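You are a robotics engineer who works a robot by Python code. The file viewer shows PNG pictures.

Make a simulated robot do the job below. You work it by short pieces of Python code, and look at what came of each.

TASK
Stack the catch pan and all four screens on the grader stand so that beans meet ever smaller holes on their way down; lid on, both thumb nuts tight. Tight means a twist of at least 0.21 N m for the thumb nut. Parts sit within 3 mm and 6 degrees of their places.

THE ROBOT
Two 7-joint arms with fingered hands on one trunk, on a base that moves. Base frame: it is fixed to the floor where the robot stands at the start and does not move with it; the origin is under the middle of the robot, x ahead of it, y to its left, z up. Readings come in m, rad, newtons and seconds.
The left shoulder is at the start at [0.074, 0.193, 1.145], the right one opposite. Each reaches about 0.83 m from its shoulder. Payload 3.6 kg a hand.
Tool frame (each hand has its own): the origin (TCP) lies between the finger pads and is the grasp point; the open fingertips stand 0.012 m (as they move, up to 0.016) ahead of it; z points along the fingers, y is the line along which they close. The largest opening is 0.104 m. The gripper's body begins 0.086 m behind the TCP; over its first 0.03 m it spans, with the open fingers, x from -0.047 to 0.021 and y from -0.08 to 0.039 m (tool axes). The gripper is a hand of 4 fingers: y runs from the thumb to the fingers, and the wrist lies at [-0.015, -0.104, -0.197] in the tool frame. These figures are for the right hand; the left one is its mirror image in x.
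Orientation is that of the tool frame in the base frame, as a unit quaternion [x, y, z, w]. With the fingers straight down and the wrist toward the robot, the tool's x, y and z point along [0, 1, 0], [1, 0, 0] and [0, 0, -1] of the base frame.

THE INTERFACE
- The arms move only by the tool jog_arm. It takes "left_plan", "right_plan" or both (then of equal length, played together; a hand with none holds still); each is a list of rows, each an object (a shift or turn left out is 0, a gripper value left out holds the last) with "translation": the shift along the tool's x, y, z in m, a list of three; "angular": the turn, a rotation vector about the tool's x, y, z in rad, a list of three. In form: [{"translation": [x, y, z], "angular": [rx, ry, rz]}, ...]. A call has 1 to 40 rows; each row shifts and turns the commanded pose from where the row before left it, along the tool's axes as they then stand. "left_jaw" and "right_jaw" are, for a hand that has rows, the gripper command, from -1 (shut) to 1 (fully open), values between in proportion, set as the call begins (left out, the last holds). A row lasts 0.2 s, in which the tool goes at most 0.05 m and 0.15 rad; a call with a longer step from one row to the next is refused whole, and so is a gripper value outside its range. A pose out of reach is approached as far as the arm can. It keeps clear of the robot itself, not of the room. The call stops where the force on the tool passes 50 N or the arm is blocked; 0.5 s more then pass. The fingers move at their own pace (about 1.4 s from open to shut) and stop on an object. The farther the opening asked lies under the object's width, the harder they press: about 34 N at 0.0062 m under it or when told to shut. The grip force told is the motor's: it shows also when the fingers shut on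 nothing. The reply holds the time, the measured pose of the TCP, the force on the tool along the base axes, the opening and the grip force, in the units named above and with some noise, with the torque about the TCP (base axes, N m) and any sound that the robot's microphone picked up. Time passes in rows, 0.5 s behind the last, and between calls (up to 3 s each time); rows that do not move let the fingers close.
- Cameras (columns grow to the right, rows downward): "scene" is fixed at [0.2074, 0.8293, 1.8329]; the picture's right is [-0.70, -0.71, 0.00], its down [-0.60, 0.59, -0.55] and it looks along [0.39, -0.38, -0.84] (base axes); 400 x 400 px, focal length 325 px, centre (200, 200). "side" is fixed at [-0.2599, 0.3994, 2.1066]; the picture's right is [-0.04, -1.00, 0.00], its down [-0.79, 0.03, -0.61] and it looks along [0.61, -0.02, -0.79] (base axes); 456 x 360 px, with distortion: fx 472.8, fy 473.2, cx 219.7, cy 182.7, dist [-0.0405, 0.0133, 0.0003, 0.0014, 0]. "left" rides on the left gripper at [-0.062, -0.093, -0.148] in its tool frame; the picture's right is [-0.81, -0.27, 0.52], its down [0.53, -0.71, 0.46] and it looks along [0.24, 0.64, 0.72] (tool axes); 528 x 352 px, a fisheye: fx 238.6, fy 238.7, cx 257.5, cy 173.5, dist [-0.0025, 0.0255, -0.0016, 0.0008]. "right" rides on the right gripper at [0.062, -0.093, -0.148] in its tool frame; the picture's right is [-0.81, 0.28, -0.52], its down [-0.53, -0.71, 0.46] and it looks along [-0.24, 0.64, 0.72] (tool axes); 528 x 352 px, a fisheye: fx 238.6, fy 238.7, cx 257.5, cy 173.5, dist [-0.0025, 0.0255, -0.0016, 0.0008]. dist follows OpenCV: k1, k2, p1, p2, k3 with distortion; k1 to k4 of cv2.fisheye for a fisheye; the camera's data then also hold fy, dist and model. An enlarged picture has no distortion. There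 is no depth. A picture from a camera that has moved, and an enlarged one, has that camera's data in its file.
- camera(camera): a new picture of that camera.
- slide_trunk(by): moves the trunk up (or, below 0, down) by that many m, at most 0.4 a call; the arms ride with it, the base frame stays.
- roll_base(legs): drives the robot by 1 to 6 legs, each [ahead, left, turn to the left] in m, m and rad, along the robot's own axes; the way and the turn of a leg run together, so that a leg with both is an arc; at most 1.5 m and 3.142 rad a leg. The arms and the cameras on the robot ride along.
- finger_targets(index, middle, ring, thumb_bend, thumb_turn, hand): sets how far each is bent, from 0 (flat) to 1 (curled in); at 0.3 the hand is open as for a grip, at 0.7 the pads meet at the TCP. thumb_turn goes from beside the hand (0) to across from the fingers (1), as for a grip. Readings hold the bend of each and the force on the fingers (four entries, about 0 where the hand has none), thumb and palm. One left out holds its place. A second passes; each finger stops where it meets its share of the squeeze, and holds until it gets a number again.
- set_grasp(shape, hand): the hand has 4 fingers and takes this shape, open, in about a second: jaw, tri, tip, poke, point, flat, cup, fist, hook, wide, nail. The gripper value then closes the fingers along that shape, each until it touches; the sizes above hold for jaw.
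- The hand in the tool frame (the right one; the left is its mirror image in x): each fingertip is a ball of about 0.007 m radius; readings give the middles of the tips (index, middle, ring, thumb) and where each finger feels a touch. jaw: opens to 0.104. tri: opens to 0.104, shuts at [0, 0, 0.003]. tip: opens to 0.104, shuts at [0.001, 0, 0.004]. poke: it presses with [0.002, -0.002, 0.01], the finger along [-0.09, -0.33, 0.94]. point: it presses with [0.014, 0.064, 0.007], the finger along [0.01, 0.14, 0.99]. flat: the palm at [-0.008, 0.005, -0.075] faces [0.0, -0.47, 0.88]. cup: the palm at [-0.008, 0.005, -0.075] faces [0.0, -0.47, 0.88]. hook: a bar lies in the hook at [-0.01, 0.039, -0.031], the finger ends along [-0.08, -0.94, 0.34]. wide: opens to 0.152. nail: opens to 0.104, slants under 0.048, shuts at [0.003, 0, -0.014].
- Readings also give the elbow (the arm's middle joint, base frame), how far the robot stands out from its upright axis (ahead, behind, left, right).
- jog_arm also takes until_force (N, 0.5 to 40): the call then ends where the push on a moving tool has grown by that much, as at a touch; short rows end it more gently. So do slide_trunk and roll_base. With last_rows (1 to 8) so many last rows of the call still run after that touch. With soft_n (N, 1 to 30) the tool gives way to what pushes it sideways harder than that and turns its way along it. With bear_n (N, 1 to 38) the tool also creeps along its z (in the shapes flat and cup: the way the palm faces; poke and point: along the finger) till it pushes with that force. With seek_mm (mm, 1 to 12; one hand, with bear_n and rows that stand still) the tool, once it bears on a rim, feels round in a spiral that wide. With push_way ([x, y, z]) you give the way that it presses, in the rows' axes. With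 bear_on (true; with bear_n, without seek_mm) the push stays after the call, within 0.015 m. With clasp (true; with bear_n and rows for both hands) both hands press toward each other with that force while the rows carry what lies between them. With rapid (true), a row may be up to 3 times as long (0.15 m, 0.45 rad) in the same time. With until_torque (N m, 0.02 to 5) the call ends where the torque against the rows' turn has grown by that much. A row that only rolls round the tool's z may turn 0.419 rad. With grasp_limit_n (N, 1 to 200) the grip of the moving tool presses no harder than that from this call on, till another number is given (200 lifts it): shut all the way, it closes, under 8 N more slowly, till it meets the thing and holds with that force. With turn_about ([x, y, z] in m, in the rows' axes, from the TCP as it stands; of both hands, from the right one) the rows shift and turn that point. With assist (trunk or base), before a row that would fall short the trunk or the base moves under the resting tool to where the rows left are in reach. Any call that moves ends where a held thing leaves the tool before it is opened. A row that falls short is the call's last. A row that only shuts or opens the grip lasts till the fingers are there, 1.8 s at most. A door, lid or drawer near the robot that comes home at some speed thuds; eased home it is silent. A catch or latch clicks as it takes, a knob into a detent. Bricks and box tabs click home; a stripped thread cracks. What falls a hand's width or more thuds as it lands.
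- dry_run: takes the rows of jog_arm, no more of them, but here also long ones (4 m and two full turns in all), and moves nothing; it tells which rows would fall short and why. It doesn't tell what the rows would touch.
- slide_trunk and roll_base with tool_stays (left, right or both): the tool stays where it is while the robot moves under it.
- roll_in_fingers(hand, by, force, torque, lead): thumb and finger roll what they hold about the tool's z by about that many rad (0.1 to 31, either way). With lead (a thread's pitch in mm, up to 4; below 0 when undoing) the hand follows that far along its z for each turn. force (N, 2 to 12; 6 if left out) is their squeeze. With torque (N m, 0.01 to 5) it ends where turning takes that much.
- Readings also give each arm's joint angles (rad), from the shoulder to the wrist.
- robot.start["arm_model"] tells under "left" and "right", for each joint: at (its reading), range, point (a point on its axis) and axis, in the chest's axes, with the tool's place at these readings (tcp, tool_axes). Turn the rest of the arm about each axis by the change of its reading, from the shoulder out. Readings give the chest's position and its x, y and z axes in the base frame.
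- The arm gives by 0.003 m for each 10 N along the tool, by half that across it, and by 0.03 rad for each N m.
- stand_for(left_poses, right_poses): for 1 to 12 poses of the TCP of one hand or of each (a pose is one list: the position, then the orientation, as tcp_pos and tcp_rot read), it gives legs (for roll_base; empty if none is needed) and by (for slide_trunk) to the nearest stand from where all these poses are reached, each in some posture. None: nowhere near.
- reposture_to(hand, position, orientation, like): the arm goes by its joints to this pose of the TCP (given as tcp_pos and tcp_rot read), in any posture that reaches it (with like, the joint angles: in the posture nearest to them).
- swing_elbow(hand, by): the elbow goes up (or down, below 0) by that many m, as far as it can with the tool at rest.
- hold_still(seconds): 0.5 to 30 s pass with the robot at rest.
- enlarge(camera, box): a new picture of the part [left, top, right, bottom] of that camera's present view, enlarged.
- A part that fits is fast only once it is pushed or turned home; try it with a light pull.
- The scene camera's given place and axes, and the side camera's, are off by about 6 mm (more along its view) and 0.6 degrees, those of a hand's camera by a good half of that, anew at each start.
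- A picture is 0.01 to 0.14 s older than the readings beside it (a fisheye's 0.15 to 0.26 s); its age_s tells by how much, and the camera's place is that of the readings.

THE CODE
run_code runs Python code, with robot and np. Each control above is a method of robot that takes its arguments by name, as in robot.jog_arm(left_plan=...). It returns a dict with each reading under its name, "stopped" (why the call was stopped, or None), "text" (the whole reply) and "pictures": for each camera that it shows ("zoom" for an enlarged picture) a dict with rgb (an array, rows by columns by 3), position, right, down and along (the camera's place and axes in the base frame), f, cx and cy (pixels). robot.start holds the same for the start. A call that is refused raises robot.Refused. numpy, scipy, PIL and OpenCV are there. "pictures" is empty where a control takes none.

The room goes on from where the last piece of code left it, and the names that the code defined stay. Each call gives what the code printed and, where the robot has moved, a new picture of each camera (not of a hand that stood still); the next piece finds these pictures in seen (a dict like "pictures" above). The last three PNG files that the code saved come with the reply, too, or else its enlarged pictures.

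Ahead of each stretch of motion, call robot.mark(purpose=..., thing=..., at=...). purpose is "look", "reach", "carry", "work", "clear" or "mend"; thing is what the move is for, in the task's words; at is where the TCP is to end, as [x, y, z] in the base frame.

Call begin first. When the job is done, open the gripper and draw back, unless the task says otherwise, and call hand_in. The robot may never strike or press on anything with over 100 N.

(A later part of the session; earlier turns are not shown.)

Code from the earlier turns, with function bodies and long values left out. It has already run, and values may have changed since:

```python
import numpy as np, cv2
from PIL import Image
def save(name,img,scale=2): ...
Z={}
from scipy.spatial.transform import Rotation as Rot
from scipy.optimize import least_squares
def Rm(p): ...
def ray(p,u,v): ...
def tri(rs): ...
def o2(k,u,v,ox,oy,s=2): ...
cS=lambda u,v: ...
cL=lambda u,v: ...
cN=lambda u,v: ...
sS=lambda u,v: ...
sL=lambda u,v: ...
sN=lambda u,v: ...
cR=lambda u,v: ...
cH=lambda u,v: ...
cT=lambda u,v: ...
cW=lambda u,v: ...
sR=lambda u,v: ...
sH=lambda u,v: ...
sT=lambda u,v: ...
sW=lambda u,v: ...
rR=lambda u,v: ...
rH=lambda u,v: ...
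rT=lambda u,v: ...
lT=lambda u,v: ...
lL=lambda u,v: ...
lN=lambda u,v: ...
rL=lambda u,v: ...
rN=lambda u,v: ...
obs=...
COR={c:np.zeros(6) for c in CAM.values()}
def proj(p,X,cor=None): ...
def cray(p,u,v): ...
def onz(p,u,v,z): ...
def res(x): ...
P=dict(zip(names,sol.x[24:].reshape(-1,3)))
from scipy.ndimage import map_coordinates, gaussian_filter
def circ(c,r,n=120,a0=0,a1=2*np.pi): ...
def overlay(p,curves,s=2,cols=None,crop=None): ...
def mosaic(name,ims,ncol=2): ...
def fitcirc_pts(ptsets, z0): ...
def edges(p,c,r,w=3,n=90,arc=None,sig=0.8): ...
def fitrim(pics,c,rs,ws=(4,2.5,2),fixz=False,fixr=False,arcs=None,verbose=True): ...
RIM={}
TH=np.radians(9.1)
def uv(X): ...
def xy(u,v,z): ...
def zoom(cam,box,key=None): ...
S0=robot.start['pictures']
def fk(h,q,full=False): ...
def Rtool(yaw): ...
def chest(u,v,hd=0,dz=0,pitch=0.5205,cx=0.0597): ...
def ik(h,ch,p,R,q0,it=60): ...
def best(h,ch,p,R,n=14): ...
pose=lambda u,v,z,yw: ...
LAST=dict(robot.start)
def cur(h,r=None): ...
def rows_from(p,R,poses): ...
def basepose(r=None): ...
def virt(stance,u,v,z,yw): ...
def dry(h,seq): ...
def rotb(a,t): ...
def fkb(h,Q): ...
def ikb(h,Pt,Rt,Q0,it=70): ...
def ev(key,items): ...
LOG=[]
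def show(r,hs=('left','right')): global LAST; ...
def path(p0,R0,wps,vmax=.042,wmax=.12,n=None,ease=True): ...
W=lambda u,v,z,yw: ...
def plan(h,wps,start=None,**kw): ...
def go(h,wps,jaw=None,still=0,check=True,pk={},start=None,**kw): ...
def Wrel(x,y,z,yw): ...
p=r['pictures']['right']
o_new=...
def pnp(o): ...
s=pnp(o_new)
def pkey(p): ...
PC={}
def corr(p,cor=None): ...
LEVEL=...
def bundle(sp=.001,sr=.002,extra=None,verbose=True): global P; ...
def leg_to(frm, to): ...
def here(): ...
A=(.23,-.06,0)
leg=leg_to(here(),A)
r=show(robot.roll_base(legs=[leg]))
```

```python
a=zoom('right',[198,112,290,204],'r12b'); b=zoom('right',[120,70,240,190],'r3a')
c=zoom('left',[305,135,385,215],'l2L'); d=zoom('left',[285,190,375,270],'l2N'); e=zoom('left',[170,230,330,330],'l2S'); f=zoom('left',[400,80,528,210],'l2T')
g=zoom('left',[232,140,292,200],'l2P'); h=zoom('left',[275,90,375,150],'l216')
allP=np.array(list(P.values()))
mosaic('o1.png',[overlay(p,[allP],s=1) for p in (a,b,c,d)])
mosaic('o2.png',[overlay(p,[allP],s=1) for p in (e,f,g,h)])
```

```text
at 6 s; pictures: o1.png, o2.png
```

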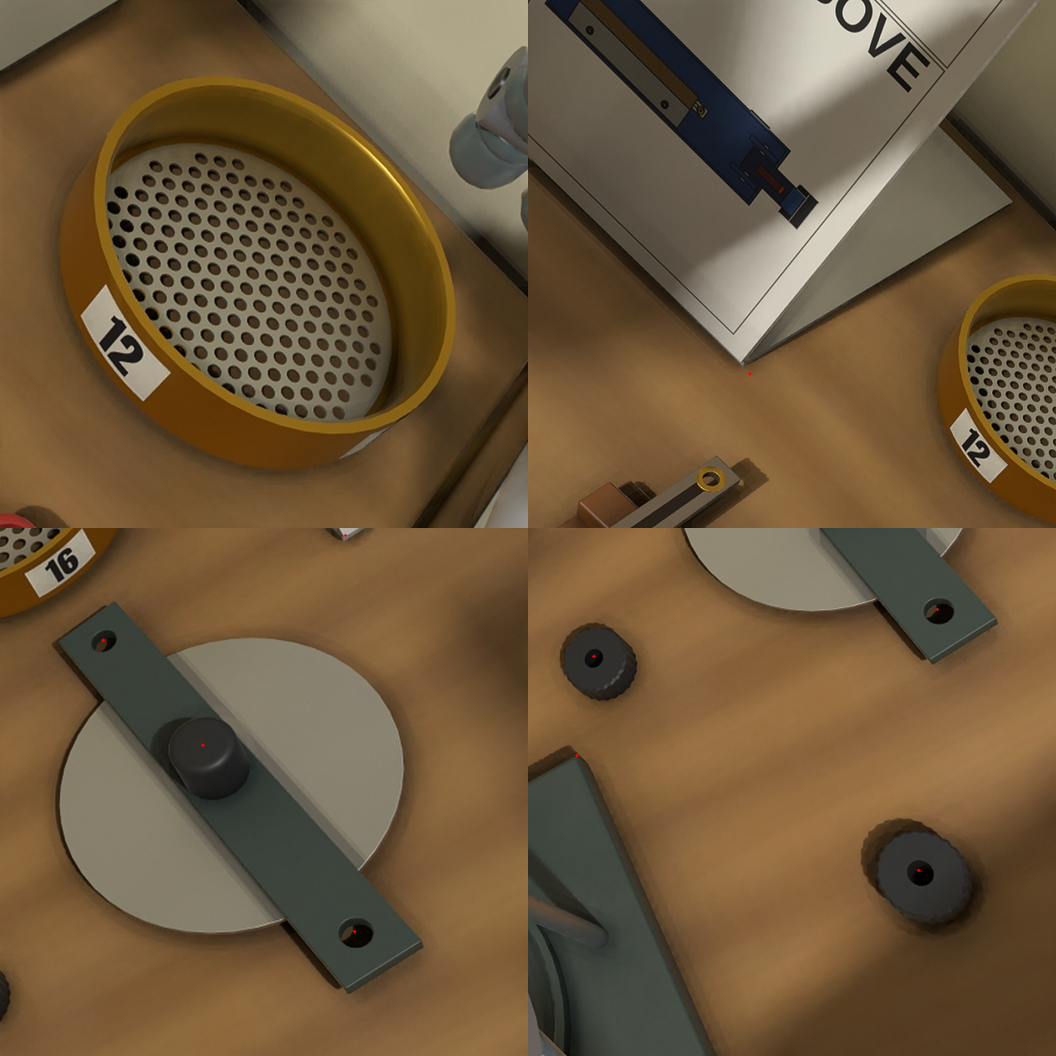

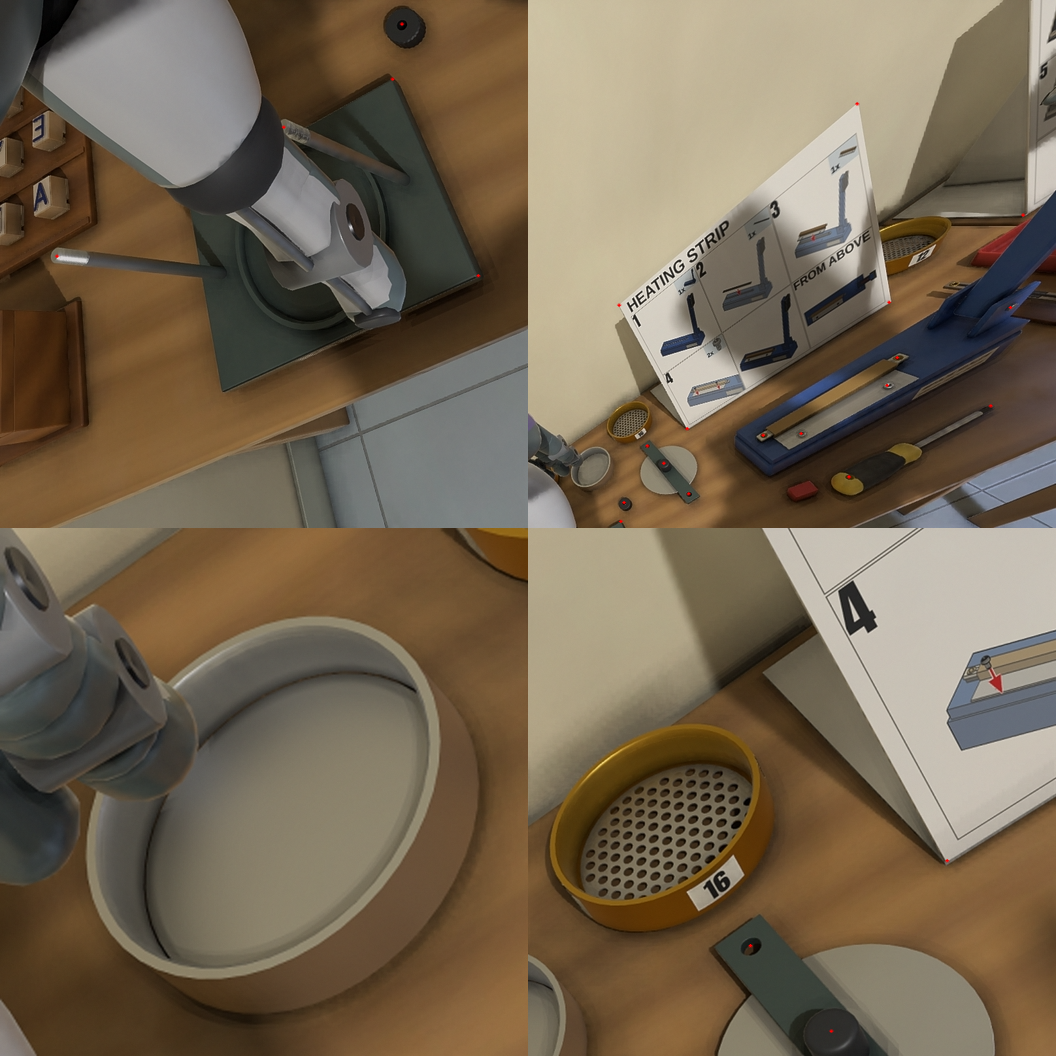

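```python
def add(d):
    for k,v in d.items(): obs[k]=obs.get(k,[])+v
add({'s1BR':[('r3a',743-528,362),('l2T',889-528,301)],'holeF':[('l2L',104,641-528)],'holeN':[('l2L',355,933-528),('l2N',938-528,611-528)],'knob':[('l2L',203,745-528)],
'nut1':[('l2N',594-528,658-528)],'nut2':[('l2N',920-528,873-528)],'s1BL':[('l216',946-528,862-528)],'postLtop':[('l2S',58,255)],'cNR':[('l2S',478,276)],
's1TR':[('l2T',857-528,103)],'s1TL':[('l2T',621-528,307)],
'lab1':[('r12b',107,286),('r12a',157,253)],'lab2':[('r12b',81,317),('r12a',126,295)],'lab3':[('r12b',143,402),('r12a',194,367)],'lab4':[('r12b',170,371),('r12a',224,329)]})
LEVEL+=[('lab1','lab4'),('lab2','lab3')]
bundle(.001,.002)
for k in obs:
    e=[(c,np.round(proj(Z[c],P[k])[0]-[u+.5,v+.5],1).tolist()) for c,u,v in obs[k]]
    e=[x for x in e if max(map(abs,x[1]))>1.5]
    if e: print(k,e)
```

```text
scene [-2.9  0.3 -2.7] [ 0.05 -0.5  -0.15]
side [-0.8 -1.7 -1.8] [-0.27 -0.24 -0.21]
left [-0.3  0.3  2.7] [ 0.02 -0.11 -0.03]
right [ 0.4  2.5 -2.6] [ 0.13  0.05 -0.22]
left [0.1 0.1 0.2] [ 0.01  0.02 -0.02]
left [-0.1 -0.   0. ] [-0.01 -0.05  0.01]
right [0.2 0.7 0.2] [ 0.01  0.01 -0.04]
right [-1.  -1.7 -0.1] [ 0.13 -0.06  0.01]
right [ 0.8  1.5 -0.3] [-0.12  0.06 -0.02]
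cost 47.837539345715626 holes 0.16135756097381876 posts 0.16083687008856665
postRtop [0.6019 0.5033 0.9767]
postLtop [0.6017 0.6642 0.9765]
nut2 [0.5754 0.388  0.8102]
s1BR [ 0.8039 -0.1766  0.7995]
knob [('sL', [0.0, 1.6]), ('lL', [-2.4, -0.9])]
cFR [('rN', [-0.3, 1.9])]
cNR [('lB', [-6.3, -1.0])]
s1TL [('l2T', [-2.2, -1.8])]
s1BL [('lA', [-2.8, 0.1])]
lab4 [('r12a', [-0.3, -2.5])]
at 6 s; pictures: none, as the robot has not moved
```

```python
for h,rr,pp in (('right',LOG[0],S0['right']),('right',LOG[1],Z['r2a']),('right',LOG[2],Z['r3a']),('right',LOG[2],LAST['pictures'].get('right',Z['r3a'])),('left',robot.start,S0['left']),('left',LOG[2],Z['l2L'])):
    T,R=cur(h,rr); print(h,R.T@(pp['position']-T),(R.T@Rm(pp)).T.ravel(),pp['position'])
for rr in [robot.start]+LOG:
    for h in ('left','right'):
        T,R=cur(h,rr); C=np.array(rr['chest axes']).T; Tf,Rf=fk(h,rr[h+'_joint angles']); print(h,(C@Tf+rr['chest position']-T)*1000,np.degrees(Rot.from_matrix(C@Rf@R.T).as_rotvec()),rr[h+'_tcp_pos'],rr[h+'_tcp_rot'],rr['chest position'])
```

```text
right [ 0.0624 -0.0934 -0.1492] [-0.8096  0.2788 -0.5164 -0.5349 -0.7127  0.4538 -0.2416  0.6437  0.7263] [0.261  0.0998 1.2835]
right [ 0.063  -0.0919 -0.1471] [-0.8094  0.2759 -0.5185 -0.5335 -0.7142  0.4531 -0.2453  0.6434  0.7252] [ 0.3919 -0.2225  1.1061]
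right [ 0.062  -0.0912 -0.149 ] [-0.8101  0.2777 -0.5163 -0.5337 -0.7136  0.4536 -0.2425  0.6431  0.7264] [ 0.6633 -0.1787  1.1077]
right [ 0.062  -0.0912 -0.149 ] [-0.8101  0.2777 -0.5163 -0.5337 -0.7136  0.4536 -0.2425  0.6431  0.7264] [ 0.6633 -0.1787  1.1077]
left [-0.063  -0.0921 -0.1462] [-0.8101 -0.2739  0.5183  0.5324 -0.7141  0.4545  0.2456  0.6441  0.7243] [0.2277 0.4226 1.2621]
left [-0.0635 -0.0943 -0.1465] [-0.809  -0.275   0.5195  0.5345 -0.7118  0.4556  0.2445  0.6463  0.7229] [0.3967 0.4307 1.2628]
left [ 0.8547  0.4002 -0.6404] [ 0.0519 -0.0006  0.0386] [0.32, 0.4853, 1.1159] [0.708, 0.706, 0.0, 0.0] [0.0572, 0.0007, 1.1549]
right [-1.1188  0.6065 -0.3481] [-0.0007  0.0267  0.1655] [0.3544, 0.0369, 1.1345] [0.708, 0.706, 0.0, 0.001] [0.0572, 0.0007, 1.1549]
left [ 0.8547  0.4002 -0.5404] [ 0.0519 -0.0006  0.0386] [0.32, 0.4853, 1.1158] [0.708, 0.706, 0.0, 0.0] [0.0572, 0.0007, 1.1549]
right [-1.1188  0.6065 -0.3481] [-0.0007  0.0267  0.1655] [0.3544, 0.0369, 1.1345] [0.708, 0.706, 0.0, 0.001] [0.0572, 0.0007, 1.1549]
left [ 0.1094  0.3665 -0.4139] [-0.0568 -0.0449  0.1584] [0.3199, 0.4852, 1.1159] [0.708, 0.706, 0.0, 0.0] [0.0559, 0.0002, 1.1577]
right [-0.8925  0.8532  0.3984] [-0.0064 -0.1071  0.1642] [0.4969, -0.2596, 0.9589] [0.608, 0.794, -0.001, 0.0] [0.0559, 0.0002, 1.1577]
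left [ 0.4192 -1.1621 -0.8673] [ 0.03   -0.0958  0.0312] [0.4795, 0.5082, 1.1161] [0.648, 0.761, -0.001, 0.0] [0.2969, -0.0143, 1.1576]
right [ 0.6018 -0.8184 -0.1036] [-0.0137  0.1162  0.1002] [0.772, -0.1982, 0.9588] [0.543, 0.84, -0.001, 0.001] [0.2969, -0.0143, 1.1576]
at 6 s; pictures: none, as the robot has not moved
```

```python
SLACK={pkey(Z['r2a']):10}
def bundle(sp=.001,sr=.002,extra=None,verbose=True):
    global P
    names=list(obs); cams=list(COR)
    keys=sorted({pkey(Z[c]) for k in names for c,_,_ in obs[k] if Z[c]['cam'] in('left','right')})
    X0=np.array([P[k] if k in P else tri([cray(Z[c],u,v) for c,u,v in obs[k]])[0] for k in names]); nc=6*(4+len(keys))
    bypic={}
    for i,k in enumerate(names):
        for c,u,v in obs[k]: bypic.setdefault(c,[]).append((i,u+.5,v+.5))
    bypic={c:np.array(v) for c,v in bypic.items()}
    def res(x):
        cor={c:x[6*i:6*i+6] for i,c in enumerate(cams+keys)}; X=x[nc:].reshape(-1,3); Pp=dict(zip(names,X)); r=[]
        for c,a in bypic.items(): r.append(((proj(Z[c],X[a[:,0].astype(int)],cor)-a[:,1:])/0.9).ravel())
        r=np.concatenate(r); r=np.sign(r)*np.sqrt(2*(np.sqrt(1+r**2)-1)); r=[r]
        for c in cams:
            s=1 if c in('scene','side') else .6
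            r+=[cor[c][:3]/(np.array([.004,.004,.006])*s),cor[c][3:]/(0.007*s)]
        for k in keys: r+=[cor[k][:3]/sp/SLACK.get(k,1),cor[k][3:]/sr/SLACK.get(k,1)]
        r.append([(Pp[a][2]-Pp[b][2])/0.0004 for a,b in LEVEL])
        if extra: r.append(extra(Pp,cor))
        return np.concatenate(r)
    s=least_squares(res,np.r_[np.concatenate([COR[c] for c in cams]),np.concatenate([PC.get(k,np.zeros(6)) for k in keys]),X0.ravel()],x_scale=0.01)
    for i,c in enumerate(cams+keys):
        (COR if i<4 else PC)[c]=s.x[6*i:6*i+6]
        if verbose: print(c if i<4 else c[0],np.round(s.x[6*i:6*i+3]*1000,1),np.round(np.degrees(s.x[6*i+3:6*i+6]),2))
    P=dict(zip(names,s.x[nc:].reshape(-1,3)))
    print('cost',s.cost,'holes',np.linalg.norm(P['holeF']-P['holeN']),'posts',np.linalg.norm(P['postRtop']-P['postLtop']))
    for k in ('postRtop','postLtop','nut2','s1BR'): print(k,uv(P[k]))
bundle(.0005,.001)
x=fitrim([Z['r12b']],RIM['12'][:3],[.0616,.0581],ws=(12,8,4,2),fixz=True,fixr=True); print(uv(x[:3]))
x=fitrim([Z['r12b']],x[:3],[.0616,.0581],ws=(3,2),fixr=True); print(uv(x[:3]))
x=fitrim([Z['r12b'],Z['r12a'],Z['sD'],Z['cD']],x[:3],[.0616,.0581],ws=(4,3,2)); print(uv(x[:3])); RIM['12']=x
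mosaic('o1.png',[overlay(Z[k],[circ(x[:3],x[3]),circ(x[:3],x[4])],s=1) for k in ('r12b','r12a')])
print('wall',uv(onz(Z['r12b'],240,0,.8)),uv(onz(Z['r12b'],527,293,.8)))
```

```text
scene [-2.8 -0.2 -1.7] [ 0.03 -0.52 -0.1 ]
side [-0.7 -1.7  0.7] [-0.25 -0.29 -0.16]
left [-1.4  0.2  2.6] [ 0.04 -0.15 -0.  ]
right [-0.5  2.3 -2.8] [ 0.17  0.04 -0.19]
left [ 0.1 -0.   0.1] [ 0.01  0.02 -0.01]
left [-0.2  0.1 -0. ] [-0.   -0.02  0.01]
right [ 0.  -0.1  0.1] [ 0.02  0.   -0.01]
right [-3.  -4.4 -0.9] [0.09 0.06 0.04]
right [ 0.   0.2 -0.1] [-0.01 -0.   -0.  ]
cost 43.364101624767954 holes 0.1609202366381379 posts 0.16037532504174937
postRtop [0.6018 0.5038 0.9784]
postLtop [0.6018 0.6642 0.9783]
nut2 [0.5754 0.3889 0.8123]
s1BR [ 0.8029 -0.1739  0.8016]
[ 0.9309 -0.1282  0.8305  0.0616  0.0581] n 54 inl 0.69
[ 0.8989 -0.2738  0.8305]
[ 0.9306 -0.1282  0.8309  0.0616  0.0581] n 52 inl 0.65
[ 0.8986 -0.2738  0.8309]
[ 0.9302 -0.1284  0.8309  0.061   0.0577] n 382 inl 0.79
[ 0.8982 -0.2739  0.8309]
wall [ 1.0043 -0.197   0.8   ] [ 1.004  -0.3471  0.8   ]
at 6 s; pictures: o1.png
```

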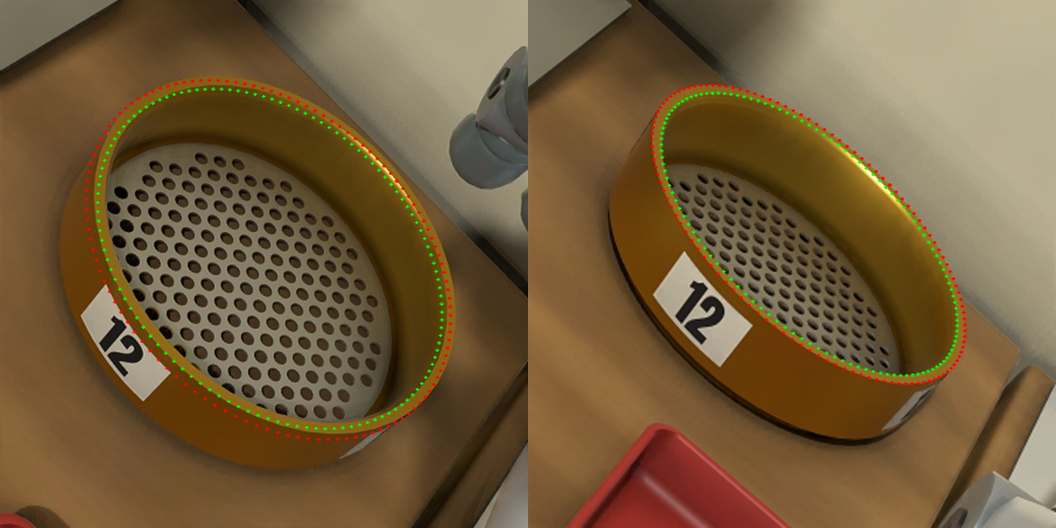

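```python
def gimg(p,sig=1.0):
    if '_gm' not in p:
        g=gaussian_filter(np.sqrt(p['rgb'].astype(float)),(sig,sig,0)); gy,gx=np.gradient(g,axis=(0,1))
        p['_gm']=np.minimum(np.sqrt((gx**2+gy**2).sum(2)),0.5)
    return p['_gm']
def coarse(pics,c,rs,rad=.007,step=.0005,dz=(0,),arc=(0,2*np.pi)):
    g=np.arange(-rad,rad+1e-9,step); D=np.array([[a,b,z] for a in g for b in g for z in dz])
    base=np.vstack([circ(c,r,72,*arc) for r in rs]); sc=np.zeros(len(D))
    for p in pics:
        q=proj(p,(D[:,None]+base[None]).reshape(-1,3))-.5
        sc+=map_coordinates(gimg(p),[q[:,1],q[:,0]],order=1,cval=0).reshape(len(D),-1).mean(1)
    return np.array(c)+D[sc.argmax()]
RS=[.0618,.0583]
c=coarse([Z['r12b']],RIM['12'][:3],RS); print(uv(c))
x=fitrim([Z['r12b']],c,RS,ws=(3,2),fixr=True); print(uv(x[:3]))
x=fitrim([Z['r12b'],Z['r12a'],Z['sD'],Z['cD']],x[:3],RS,ws=(4,3,2)); print(uv(x[:3])); RIM['12']=x
for nm,ks in [('pan',['cP','sP','rP','l2P']),('16',['cC','sC','r16','l16','l216']),('18',['cA','sA','r14']),('14',['cB','sB','r14'])]:
    c=coarse([Z[k] for k in ks],RIM[nm][:3],RS,.004,dz=(-.003,-.002,-.001,0)); RIM[nm]=fitrim([Z[k] for k in ks],c,RS,ws=(3,2)); print(nm,uv(RIM[nm][:3]))
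x=RIM['12']
mosaic('o1.png',[overlay(Z[k],[circ(x[:3],x[3]),circ(x[:3],x[4])],s=1) for k in ('r12b','r12a')])
```

```text
[ 0.9012 -0.2744  0.8309]
[ 0.9364 -0.1276  0.8279  0.0618  0.0583] n 168 inl 0.98
[ 0.9045 -0.2741  0.8279]
[ 0.9365 -0.1275  0.8277  0.0617  0.0584] n 515 inl 0.84
[ 0.9046 -0.274   0.8277]
[0.761  0.6273 0.83   0.0618 0.0583] n 579 inl 0.92
pan [0.8506 0.499  0.83  ]
[0.8532 0.4895 0.8295 0.0618 0.0582] n 740 inl 0.72
16 [0.9199 0.3484 0.8295]
[0.802  0.8128 0.8298 0.0618 0.0584] n 469 inl 0.88
18 [0.9204 0.6757 0.8298]
[0.6491 0.7835 0.8301 0.0618 0.0583] n 465 inl 0.9
14 [0.7648 0.671  0.8301]
at 6 s; pictures: o1.png
```

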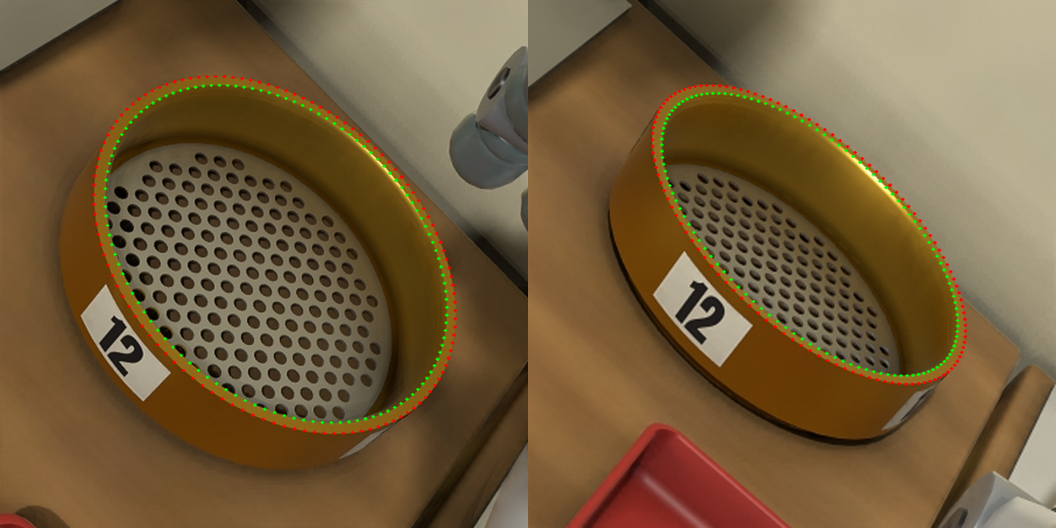

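```python
r=go('right',[W(.80,-.298,.94,10),W(.872,-.275,.905,3),W(.9045,-.269,.862,0)],jaw=.87,still=2)
print(r['right_fingertips'])
def held_zoom(h,key,box=None):
    return zoom(h,box or ([140,110,360,330] if h=='right' else [155,110,375,330]),key)
def boxfor(cam,X,pad=6,pic=None):
    p=pic or CUR[cam]; q=proj(p,X); lo=q.min(0)-pad; hi=q.max(0)+pad; H,Wd=p['rgb'].shape[:2]
    return [max(0,lo[0]),max(0,lo[1]),min(Wd,hi[0]),min(H,hi[1])]
CUR={}
def snap(*cams):
    for c in cams:
        CUR[c]=robot.camera(camera=c)['pictures'][c]; CUR[c]['cam']=c
snap('right')
p=zoom('right',boxfor('right',circ(RIM['12'],.066)),'r12c')
c=coarse([p],RIM['12'][:3],RS,.005); x=fitrim([p],c,RS,ws=(4,3,2),fixr=True); print(uv(x[:3]))
T,R=cur('right'); tips=T+np.array(r['right_fingertips'])@R.T
mosaic('o1.png',[overlay(p,[circ(x[:3],x[3]),circ(x[:3],x[4]),tips],s=2)],1)
```

```text
t 8.0 stopped: None base [ 0.234 -0.06 ] 0.12
right uvz [ 0.905  -0.2699  0.8613] yaw 0.23 tilt [-0.07  0.09] F [0.1, 0.1, -0.4] M [0.05, -0.01, -0.02] w 0.1429 g 0.0
   q [1.887, 0.723, -1.541, 1.37, -2.161, 0.953, -2.311] elbow [ 0.56 -0.44  1.1 ] ff [0.0, 0.1, 0.0, 0.1, 0.0, 0.0]
  * left_mean force [-0.38, -0.11, 0.1]
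  * right_mean force [0.25, -0.48, -0.12]
  * right joints allow a turn about the tool's z of [1.571, -0.349]
[[0.0064, 0.0775, -0.0092], [-0.0115, 0.0777, -0.009], [-0.028, 0.0781, -0.0123], [0.0004, -0.0789, -0.0104]]
[ 0.9322 -0.1283  0.8281  0.0618  0.0583] n 63 inl 0.63
[ 0.9001 -0.2741  0.8281]
at 8 s; pictures: scene, right, side, o1.png
```

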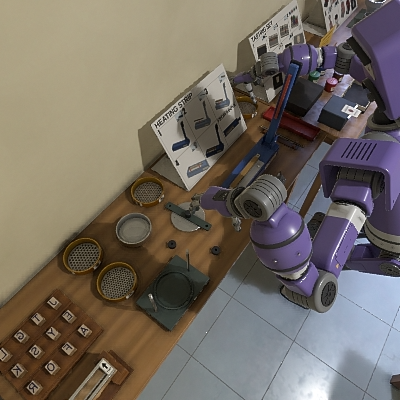

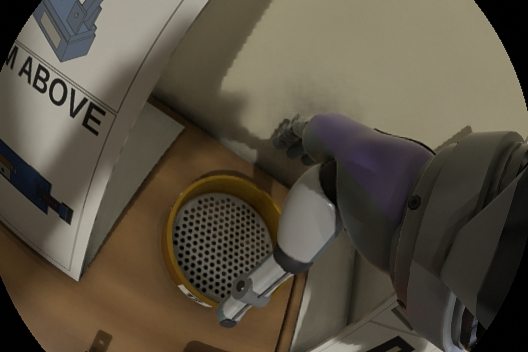

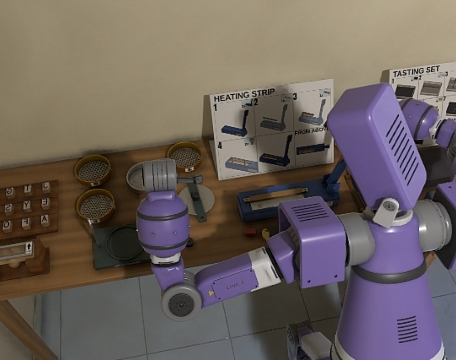

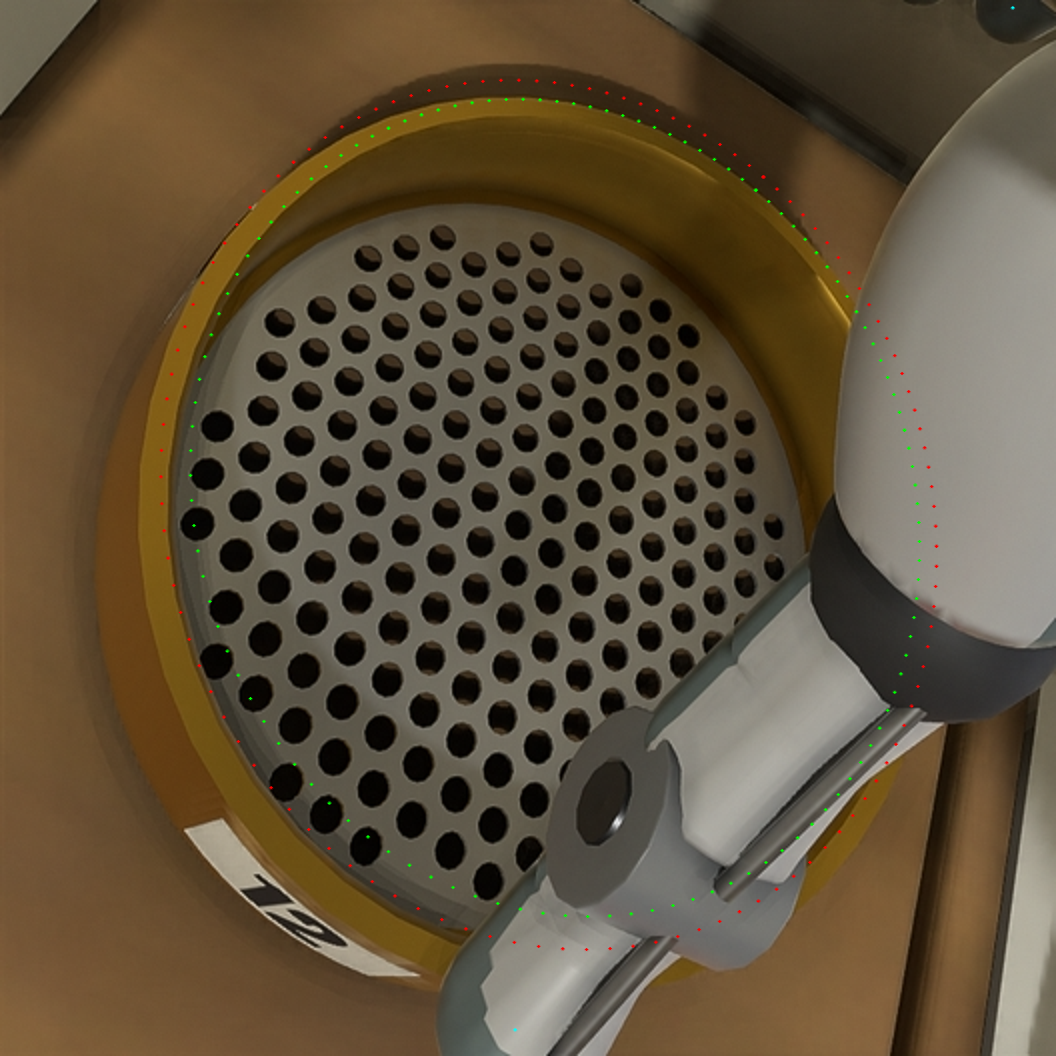

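```python
for z in (.824,.828,.832):
    Xs=np.array([onz(p,u/2,v/2,z) for u,v in [(520,98),(140,510),(300,167),(450,980),(850,310),(190,745)]])
    s=least_squares(lambda y:np.hypot(Xs[:,0]-y[0],Xs[:,1]-y[1])-y[2],[.93,-.128,.06]); print(z,uv([*s.x[:2],z]),s.x[2],s.fun*1000)
c=coarse([p],RIM['12'][:3],RS,.014,.0007,dz=(-.004,-.002,0,.002,.004)); print(uv(c)); x=fitrim([p],c,RS,ws=(4,3,2),fixr=True); print(uv(x[:3]))
print(R.T@(p['position']-T),p['age_s'],p['f'],p['cx'],p['cy'])
mosaic('o1.png',[overlay(p,[circ(x[:3],x[3]),circ(x[:3],x[4]),tips],s=1),overlay(CUR['right'],[circ(x[:3],x[3]),np.array([P['s1BR'],P['s2BL']]),tips],s=2)],2)
```

```text
0.824 [ 0.8971 -0.2753  0.824 ] 0.06326820882319069 [ 0.5558 -0.509  -0.0929  0.3192 -0.3599  0.0867]
0.828 [ 0.8952 -0.2738  0.828 ] 0.06190662185880309 [ 0.5439 -0.498  -0.0909  0.3123 -0.3521  0.0848]
0.832 [ 0.8933 -0.2724  0.832 ] 0.060545035182090964 [ 0.5319 -0.4871 -0.0889  0.3055 -0.3444  0.083 ]
[ 0.8947 -0.2738  0.8297]
[ 0.9269 -0.1288  0.83    0.0618  0.0583] n 122 inl 0.87
[ 0.8948 -0.2738  0.83  ]
[ 0.0617 -0.0919 -0.1476] 0.233 702.0 356.4 43.0
at 8 s; pictures: none, as the robot has not moved
```

```python
a=zoom('right',[40,230,130,320],'r4a'); b=zoom('right',[160,260,230,330],'r4b'); c=zoom('right',[270,270,350,350],'r4c'); d=zoom('right',[250,95,330,175],'r4d')
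allP=np.array(list(P.values()))
mosaic('o1.png',[overlay(p,[allP,tips],s=1) for p in (a,b,c,d)])
```

```text
at 8 s; pictures: o1.png
```

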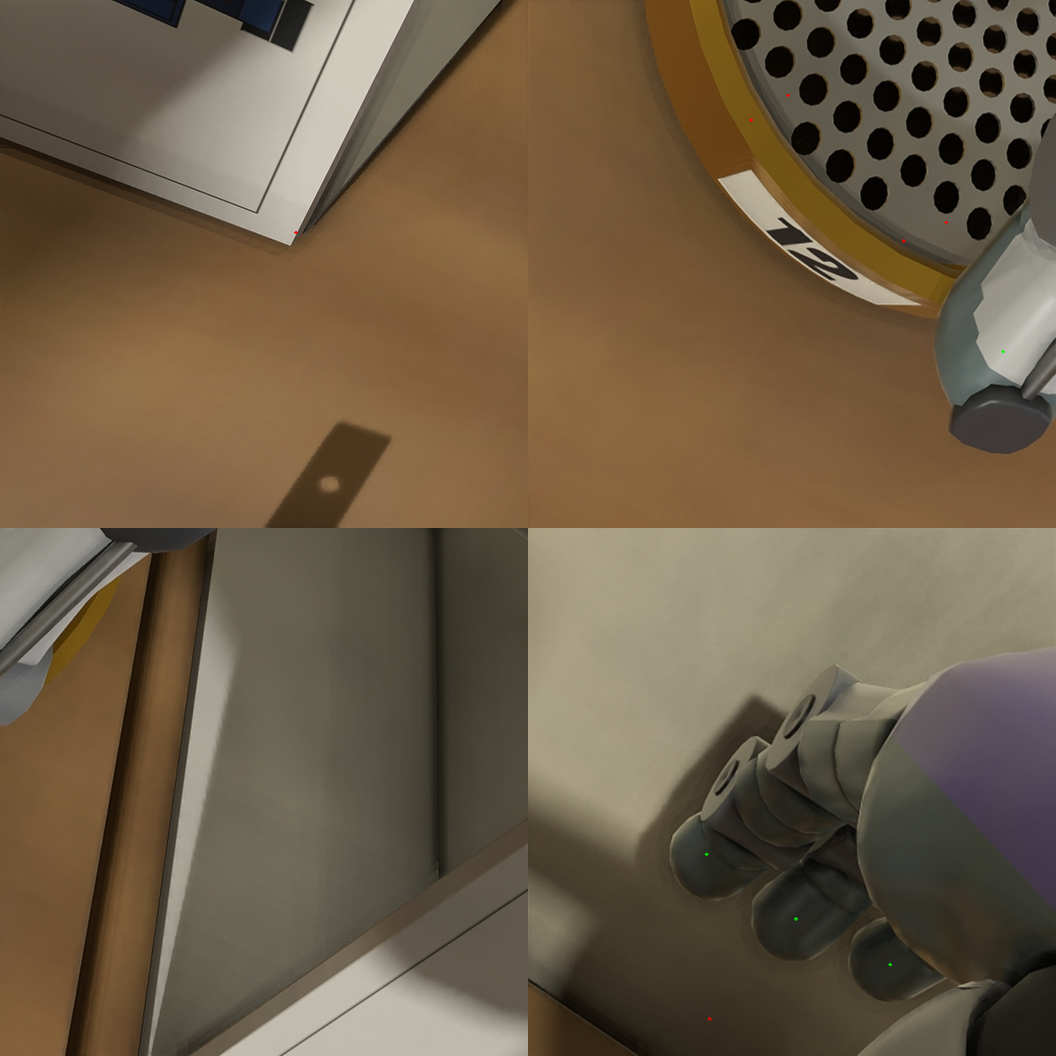

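```python
add({'s1BR':[('r4a',291,245)],'lab1':[('r4b',751-528,170)],'lab2':[('r4b',718-528,179)],'lab3':[('r4b',877-528,304)],'lab4':[('r4b',921-528,305)]})
SLACK[pkey(Z['r3a'])]=10; SLACK[pkey(Z['l2L'])]=10
bundle(.0007,.001)
def refit():
    for nm,ks in [('12',['r12b','r12c','sD','cD']),('pan',['cP','sP','rP','l2P']),('16',['cC','sC','r16','l16','l216']),('18',['cA','sA','r14']),('14',['cB','sB','r14'])]:
        c=coarse([Z[k] for k in ks],[*RIM[nm][:2],.831],RS,.011,.001,dz=(-.003,-.0015,0,.0015,.003)); RIM[nm]=fitrim([Z[k] for k in ks],c,RS,ws=(4,3,2)); print(nm,uv(RIM[nm][:3]))
refit()
x=fitrim([Z['r12c']],RIM['12'][:3],RIM['12'][3:],ws=(4,3,2),fixr=True); print(uv(x[:3]))
```

```text
scene [-2.7 -0.7  0.3] [-0.05 -0.4  -0.11]
side [-0.7 -2.8  1.9] [-0.38 -0.23 -0.12]
left [-0.3  0.5  2.2] [-0.01 -0.    0.06]
right [ 0.8  2.3 -3. ] [-0.02 -0.08 -0.2 ]
left [-0.   0.   0.1] [-0.  0.  0.]
left [ 0.7  0.4 -0.4] [-0.02 -0.13  0.07]
right [-0.3  0.5  0.1] [-0.   -0.01 -0.03]
right [-5.3 -3.8 -2. ] [0.04 0.14 0.03]
right [-4.6  3.7  1.3] [-0.11 -0.04  0.73]
right [ 0.5 -0.3 -0.3] [0.   0.   0.01]
cost 60.25662650123248 holes 0.1605313466936637 posts 0.16019366473974098
postRtop [0.5999 0.5026 0.9778]
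postLtop [0.6    0.6627 0.9777]
nut2 [0.573  0.3879 0.8119]
s1BR [ 0.8    -0.1753  0.7997]
[ 0.9268 -0.1302  0.8307  0.0618  0.0585] n 323 inl 0.77
12 [ 0.8945 -0.2751  0.8307]
[0.7587 0.6254 0.8288 0.0617 0.0582] n 565 inl 0.92
pan [0.848  0.4975 0.8288]
[0.8497 0.4879 0.8297 0.0616 0.0582] n 722 inl 0.85
16 [0.9162 0.3474 0.8297]
[0.7997 0.8106 0.8287 0.0617 0.0583] n 464 inl 0.88
18 [0.9179 0.6739 0.8287]
[0.6469 0.7815 0.8295 0.0617 0.0582] n 462 inl 0.92
14 [0.7624 0.6694 0.8295]
[ 0.9267 -0.1302  0.8308  0.0618  0.0585] n 118 inl 0.98
[ 0.8945 -0.2751  0.8308]
at 8 s; pictures: none, as the robot has not moved
```

```python
a=zoom('scene',[210,70,277,137],'cD3'); x=RIM['12']
mosaic('o1.png',[overlay(p,[circ(x[:3],x[3],60)],s=2) for p in (Z['cD'],a)])
for k in obs:
    e=[(c,np.round(proj(Z[c],P[k])[0]-[u+.5,v+.5],1).tolist()) for c,u,v in obs[k]]
    e=[x for x in e if max(map(abs,x[1]))>1.5]
    if e: print(k,e)
for k in ('lab1','lab2','lab3','lab4'): print(uv(P[k]),np.hypot(*(P[k]-x[:3])[:2]))
```

```text
holeF [('rL', [0.4, -1.7])]
knob [('sL', [0.0, 1.7]), ('lL', [-2.3, -0.8])]
cFR [('rN', [-0.3, 1.9])]
cNR [('lB', [-6.2, -1.0])]
s1TL [('l2T', [-2.2, -1.6])]
s1BL [('lA', [-2.6, 0.4])]
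s1BR [('r2c', [1.8, 1.2]), ('r3a', [3.8, -0.3])]
lab1 [('r12b', [-3.4, -0.4])]
lab2 [('r12b', [-1.9, -0.9])]
lab4 [('r12b', [0.5, 4.5])]
[ 0.8385 -0.2488  0.8258] 0.06191021985371733
[ 0.8384 -0.2486  0.8086] 0.0620739547186546
[ 0.8324 -0.2778  0.8088] 0.062193251013036736
[ 0.8324 -0.2781  0.8257] 0.06216713919389321
at 8 s; pictures: o1.png
```

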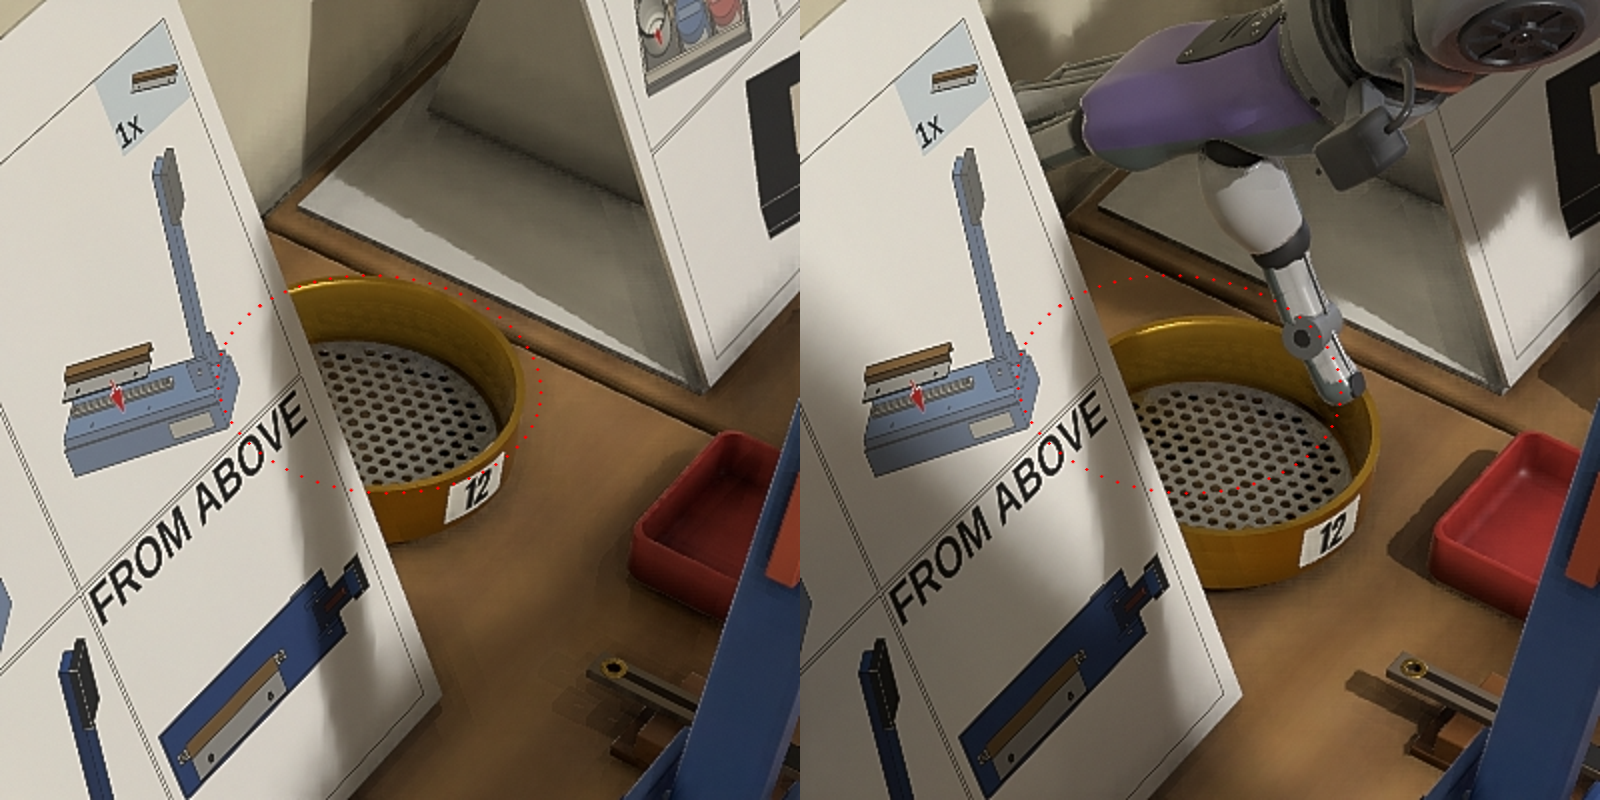

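```python
old=CUR['right']; snap('right','scene')
a=zoom('scene',[210,70,277,137],'cD4')
p2=zoom('right',boxfor('right',circ(RIM['12'],.075)),'r12d')
print(old['position'],CUR['right']['position'])
s8=LAST['pictures']['scene']['rgb'] if 'scene' in LAST['pictures'] else seen['scene']['rgb']
cr=lambda im:np.array(Image.fromarray(im[70:137,210:277]).resize((400,400),Image.BICUBIC))
mosaic('o1.png',[cr(S0['scene']['rgb']),cr(s8),cr(CUR['scene']['rgb']),a['rgb'],old['rgb'],CUR['right']['rgb']],3)
```

```text
[ 0.8358 -0.0776  1.0091] [ 0.8358 -0.0776  1.0091]
at 8 s; pictures: o1.png
```

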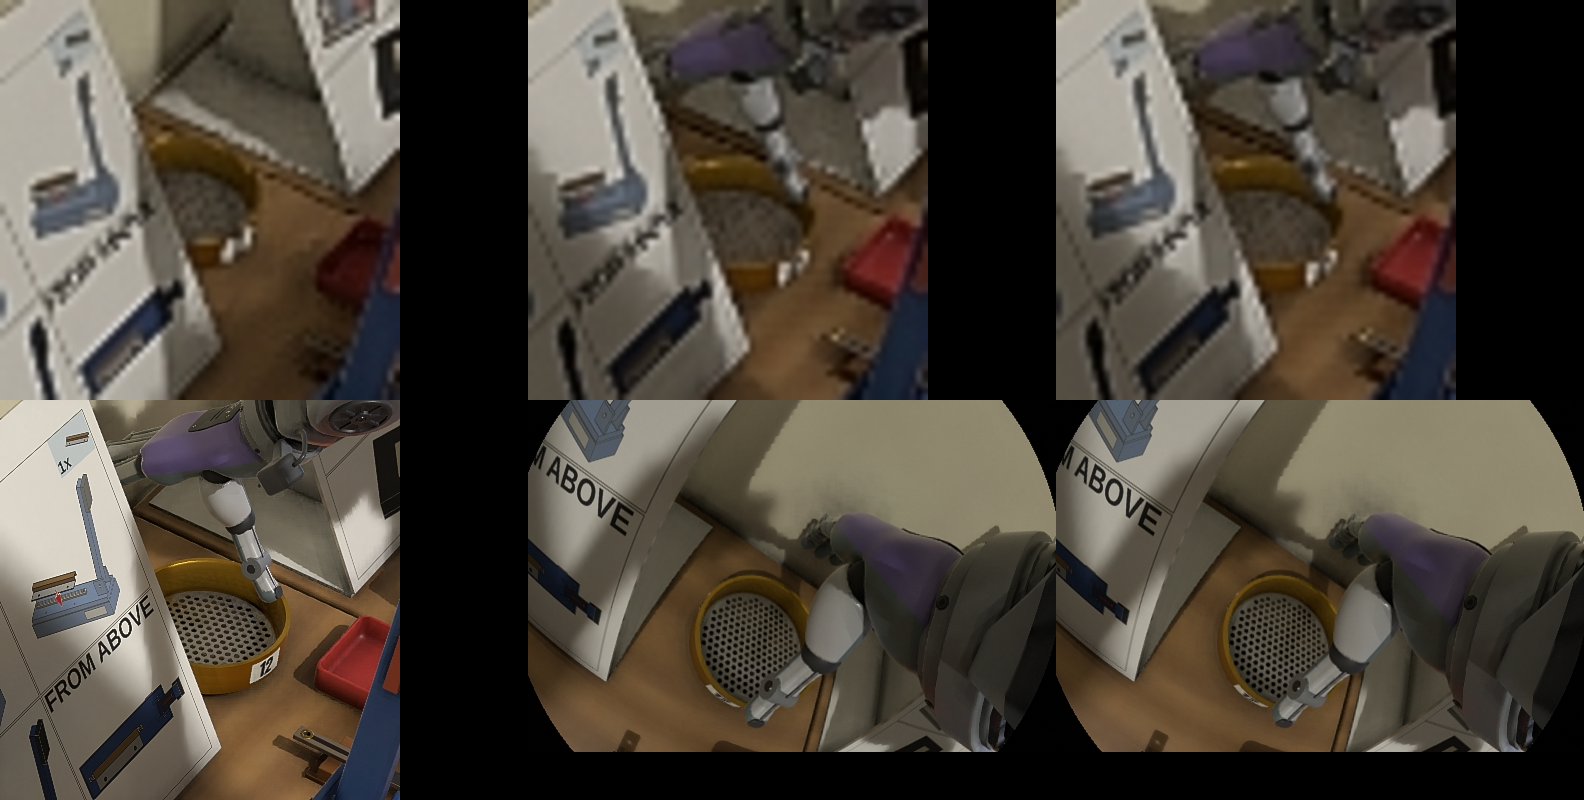

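```python
r=show(robot.hold_still(seconds=1.0),('right',))
snap('right','scene')
a=zoom('scene',[215,75,282,142],'cD5')
p2=zoom('right',[90,160,320,352],'r12e')
mosaic('o1.png',[a['rgb'],p2['rgb']],2)
```

```text
t 9.0 stopped: None base [ 0.234 -0.06 ] 0.12
right uvz [ 0.9049 -0.27    0.8613] yaw 0.23 tilt [-0.06  0.25] F [-0.3, -0.2, 0.5] M [0.03, 0.02, 0.02] w 0.1429 g 0.0
   q [1.887, 0.723, -1.541, 1.372, -2.162, 0.953, -2.311] elbow [ 0.56 -0.44  1.1 ] ff [0.0, 0.1, 0.1, 0.0, 0.0, 0.0]
  * left_mean force [-0.29, -0.24, -0.09]
  * right_mean force [-0.01, 0.3, -0.18]
at 9 s; pictures: scene, side, o1.png
```

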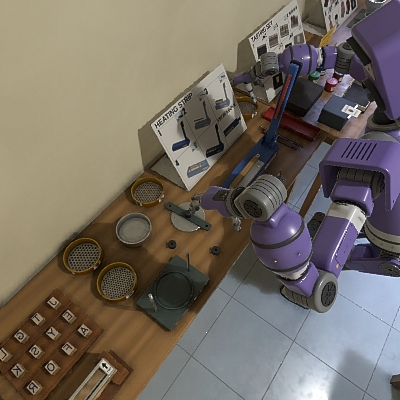

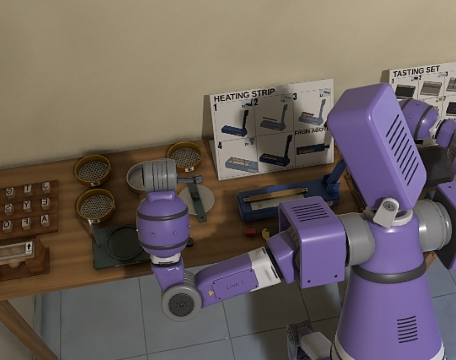

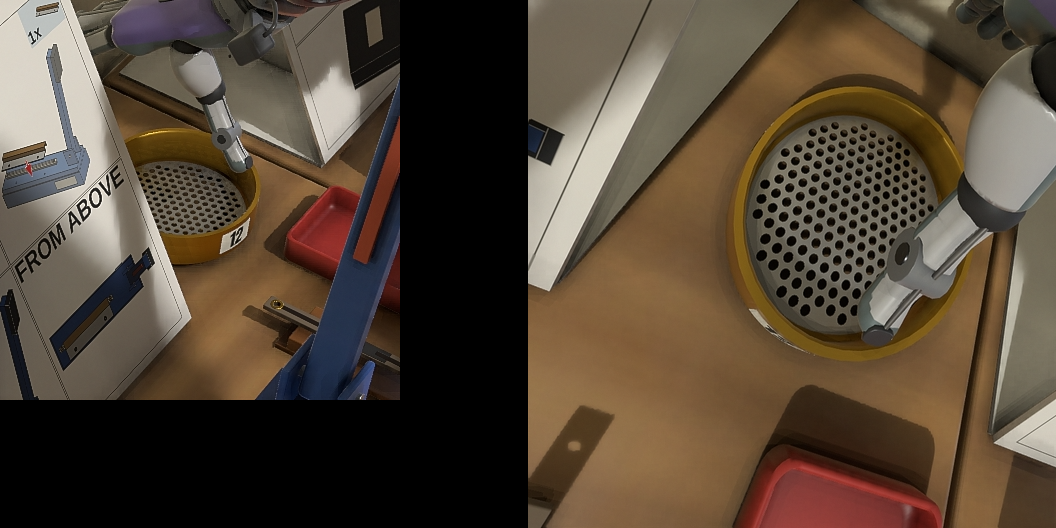

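```python
for k in ('lab1','lab2','lab3','lab4'): obs[k]=[o for o in obs[k] if o[0]!='r4b']
SLACK[pkey(Z['r3a'])]=2; SLACK[pkey(Z['l2L'])]=2
bundle(.0007,.001)
def refit(lst):
    for nm,ks in lst:
        c=coarse([Z[k] for k in ks],[*RIM[nm][:2],.830],RS,.011,.001,dz=(-.003,-.0015,0,.0015,.003)); RIM[nm]=fitrim([Z[k] for k in ks],c,RS,ws=(4,3,2)); print(nm,uv(RIM[nm][:3]))
refit([('12',['r12b','r12a','sD','cD']),('pan',['cP','sP','rP','l2P']),('16',['cC','sC','r16','l16','l216']),('18',['cA','sA','r14']),('14',['cB','sB','r14'])])
RIM['12'][:3]=xy(.87,-.274,.83)
refit([('12',['r12e','cD5'])]); x=RIM['12']
for k in ('r12e','cD5'): print(uv(fitrim([Z[k]],x[:3],x[3:],ws=(3,2),fixr=True,fixz=True)[:3]))
mosaic('o1.png',[overlay(Z[k],[circ(x[:3],x[3]),circ(x[:3],x[4])],s=1) for k in ('r12e','cD5')])
print('tray end',uv(onz(Z['r12e'],790-528,446,.818)),uv(onz(Z['r12e'],925-528,495,.818)))
```

```text
scene [-2.7 -0.9 -0.2] [ 0.02 -0.45 -0.03]
side [-1.2 -1.9  2.4] [-0.27 -0.22 -0.09]
left [-0.9 -0.1  2.2] [ 0.09 -0.08  0.06]
right [-0.7  2.  -3.3] [ 0.1   0.07 -0.13]
left [-0.1 -0.1  0.2] [ 0.01  0.   -0.  ]
left [-0.1  0.2 -0.3] [-0.01 -0.03  0.03]
right [0.1 0.2 0.1] [ 0.01  0.01 -0.01]
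right [-3.4 -4.2 -2.2] [0.03 0.05 0.05]
right [-0.3  1.2 -1.2] [-0.04 -0.03 -0.01]
right [-0.1 -0.3  0.1] [0.01 0.   0.01]
cost 43.04028952302179 holes 0.16058359581853188 posts 0.1600942534810968
postRtop [0.6013 0.5025 0.9791]
postLtop [0.6015 0.6626 0.979 ]
nut2 [0.5747 0.3879 0.8134]
s1BR [ 0.8007 -0.1744  0.8025]
[ 0.9341 -0.1284  0.8285  0.0616  0.0583] n 506 inl 0.89
12 [ 0.9021 -0.2745  0.8285]
[0.7603 0.6254 0.8308 0.0617 0.0582] n 571 inl 0.93
pan [0.8496 0.4973 0.8308]
[0.8521 0.4877 0.8303 0.0617 0.0582] n 723 inl 0.72
16 [0.9185 0.3468 0.8303]
[0.8015 0.8104 0.8306 0.0617 0.0582] n 470 inl 0.87
18 [0.9196 0.6735 0.8306]
[0.6488 0.7815 0.8309 0.0617 0.0582] n 469 inl 0.89
14 [0.7643 0.6691 0.8309]
[ 0.9037 -0.1258  0.8305  0.0618  0.0584] n 251 inl 0.84
12 [ 0.8724 -0.2672  0.8305]
[ 0.9037 -0.1259  0.8305  0.0618  0.0584] n 145 inl 0.94
[ 0.8724 -0.2672  0.8305]
[ 0.9036 -0.1252  0.8305  0.0618  0.0584] n 102 inl 0.8
[ 0.8725 -0.2665  0.8305]
tray end [ 0.7839 -0.2758  0.818 ] [ 0.7825 -0.3376  0.818 ]
at 9 s; pictures: o1.png
```

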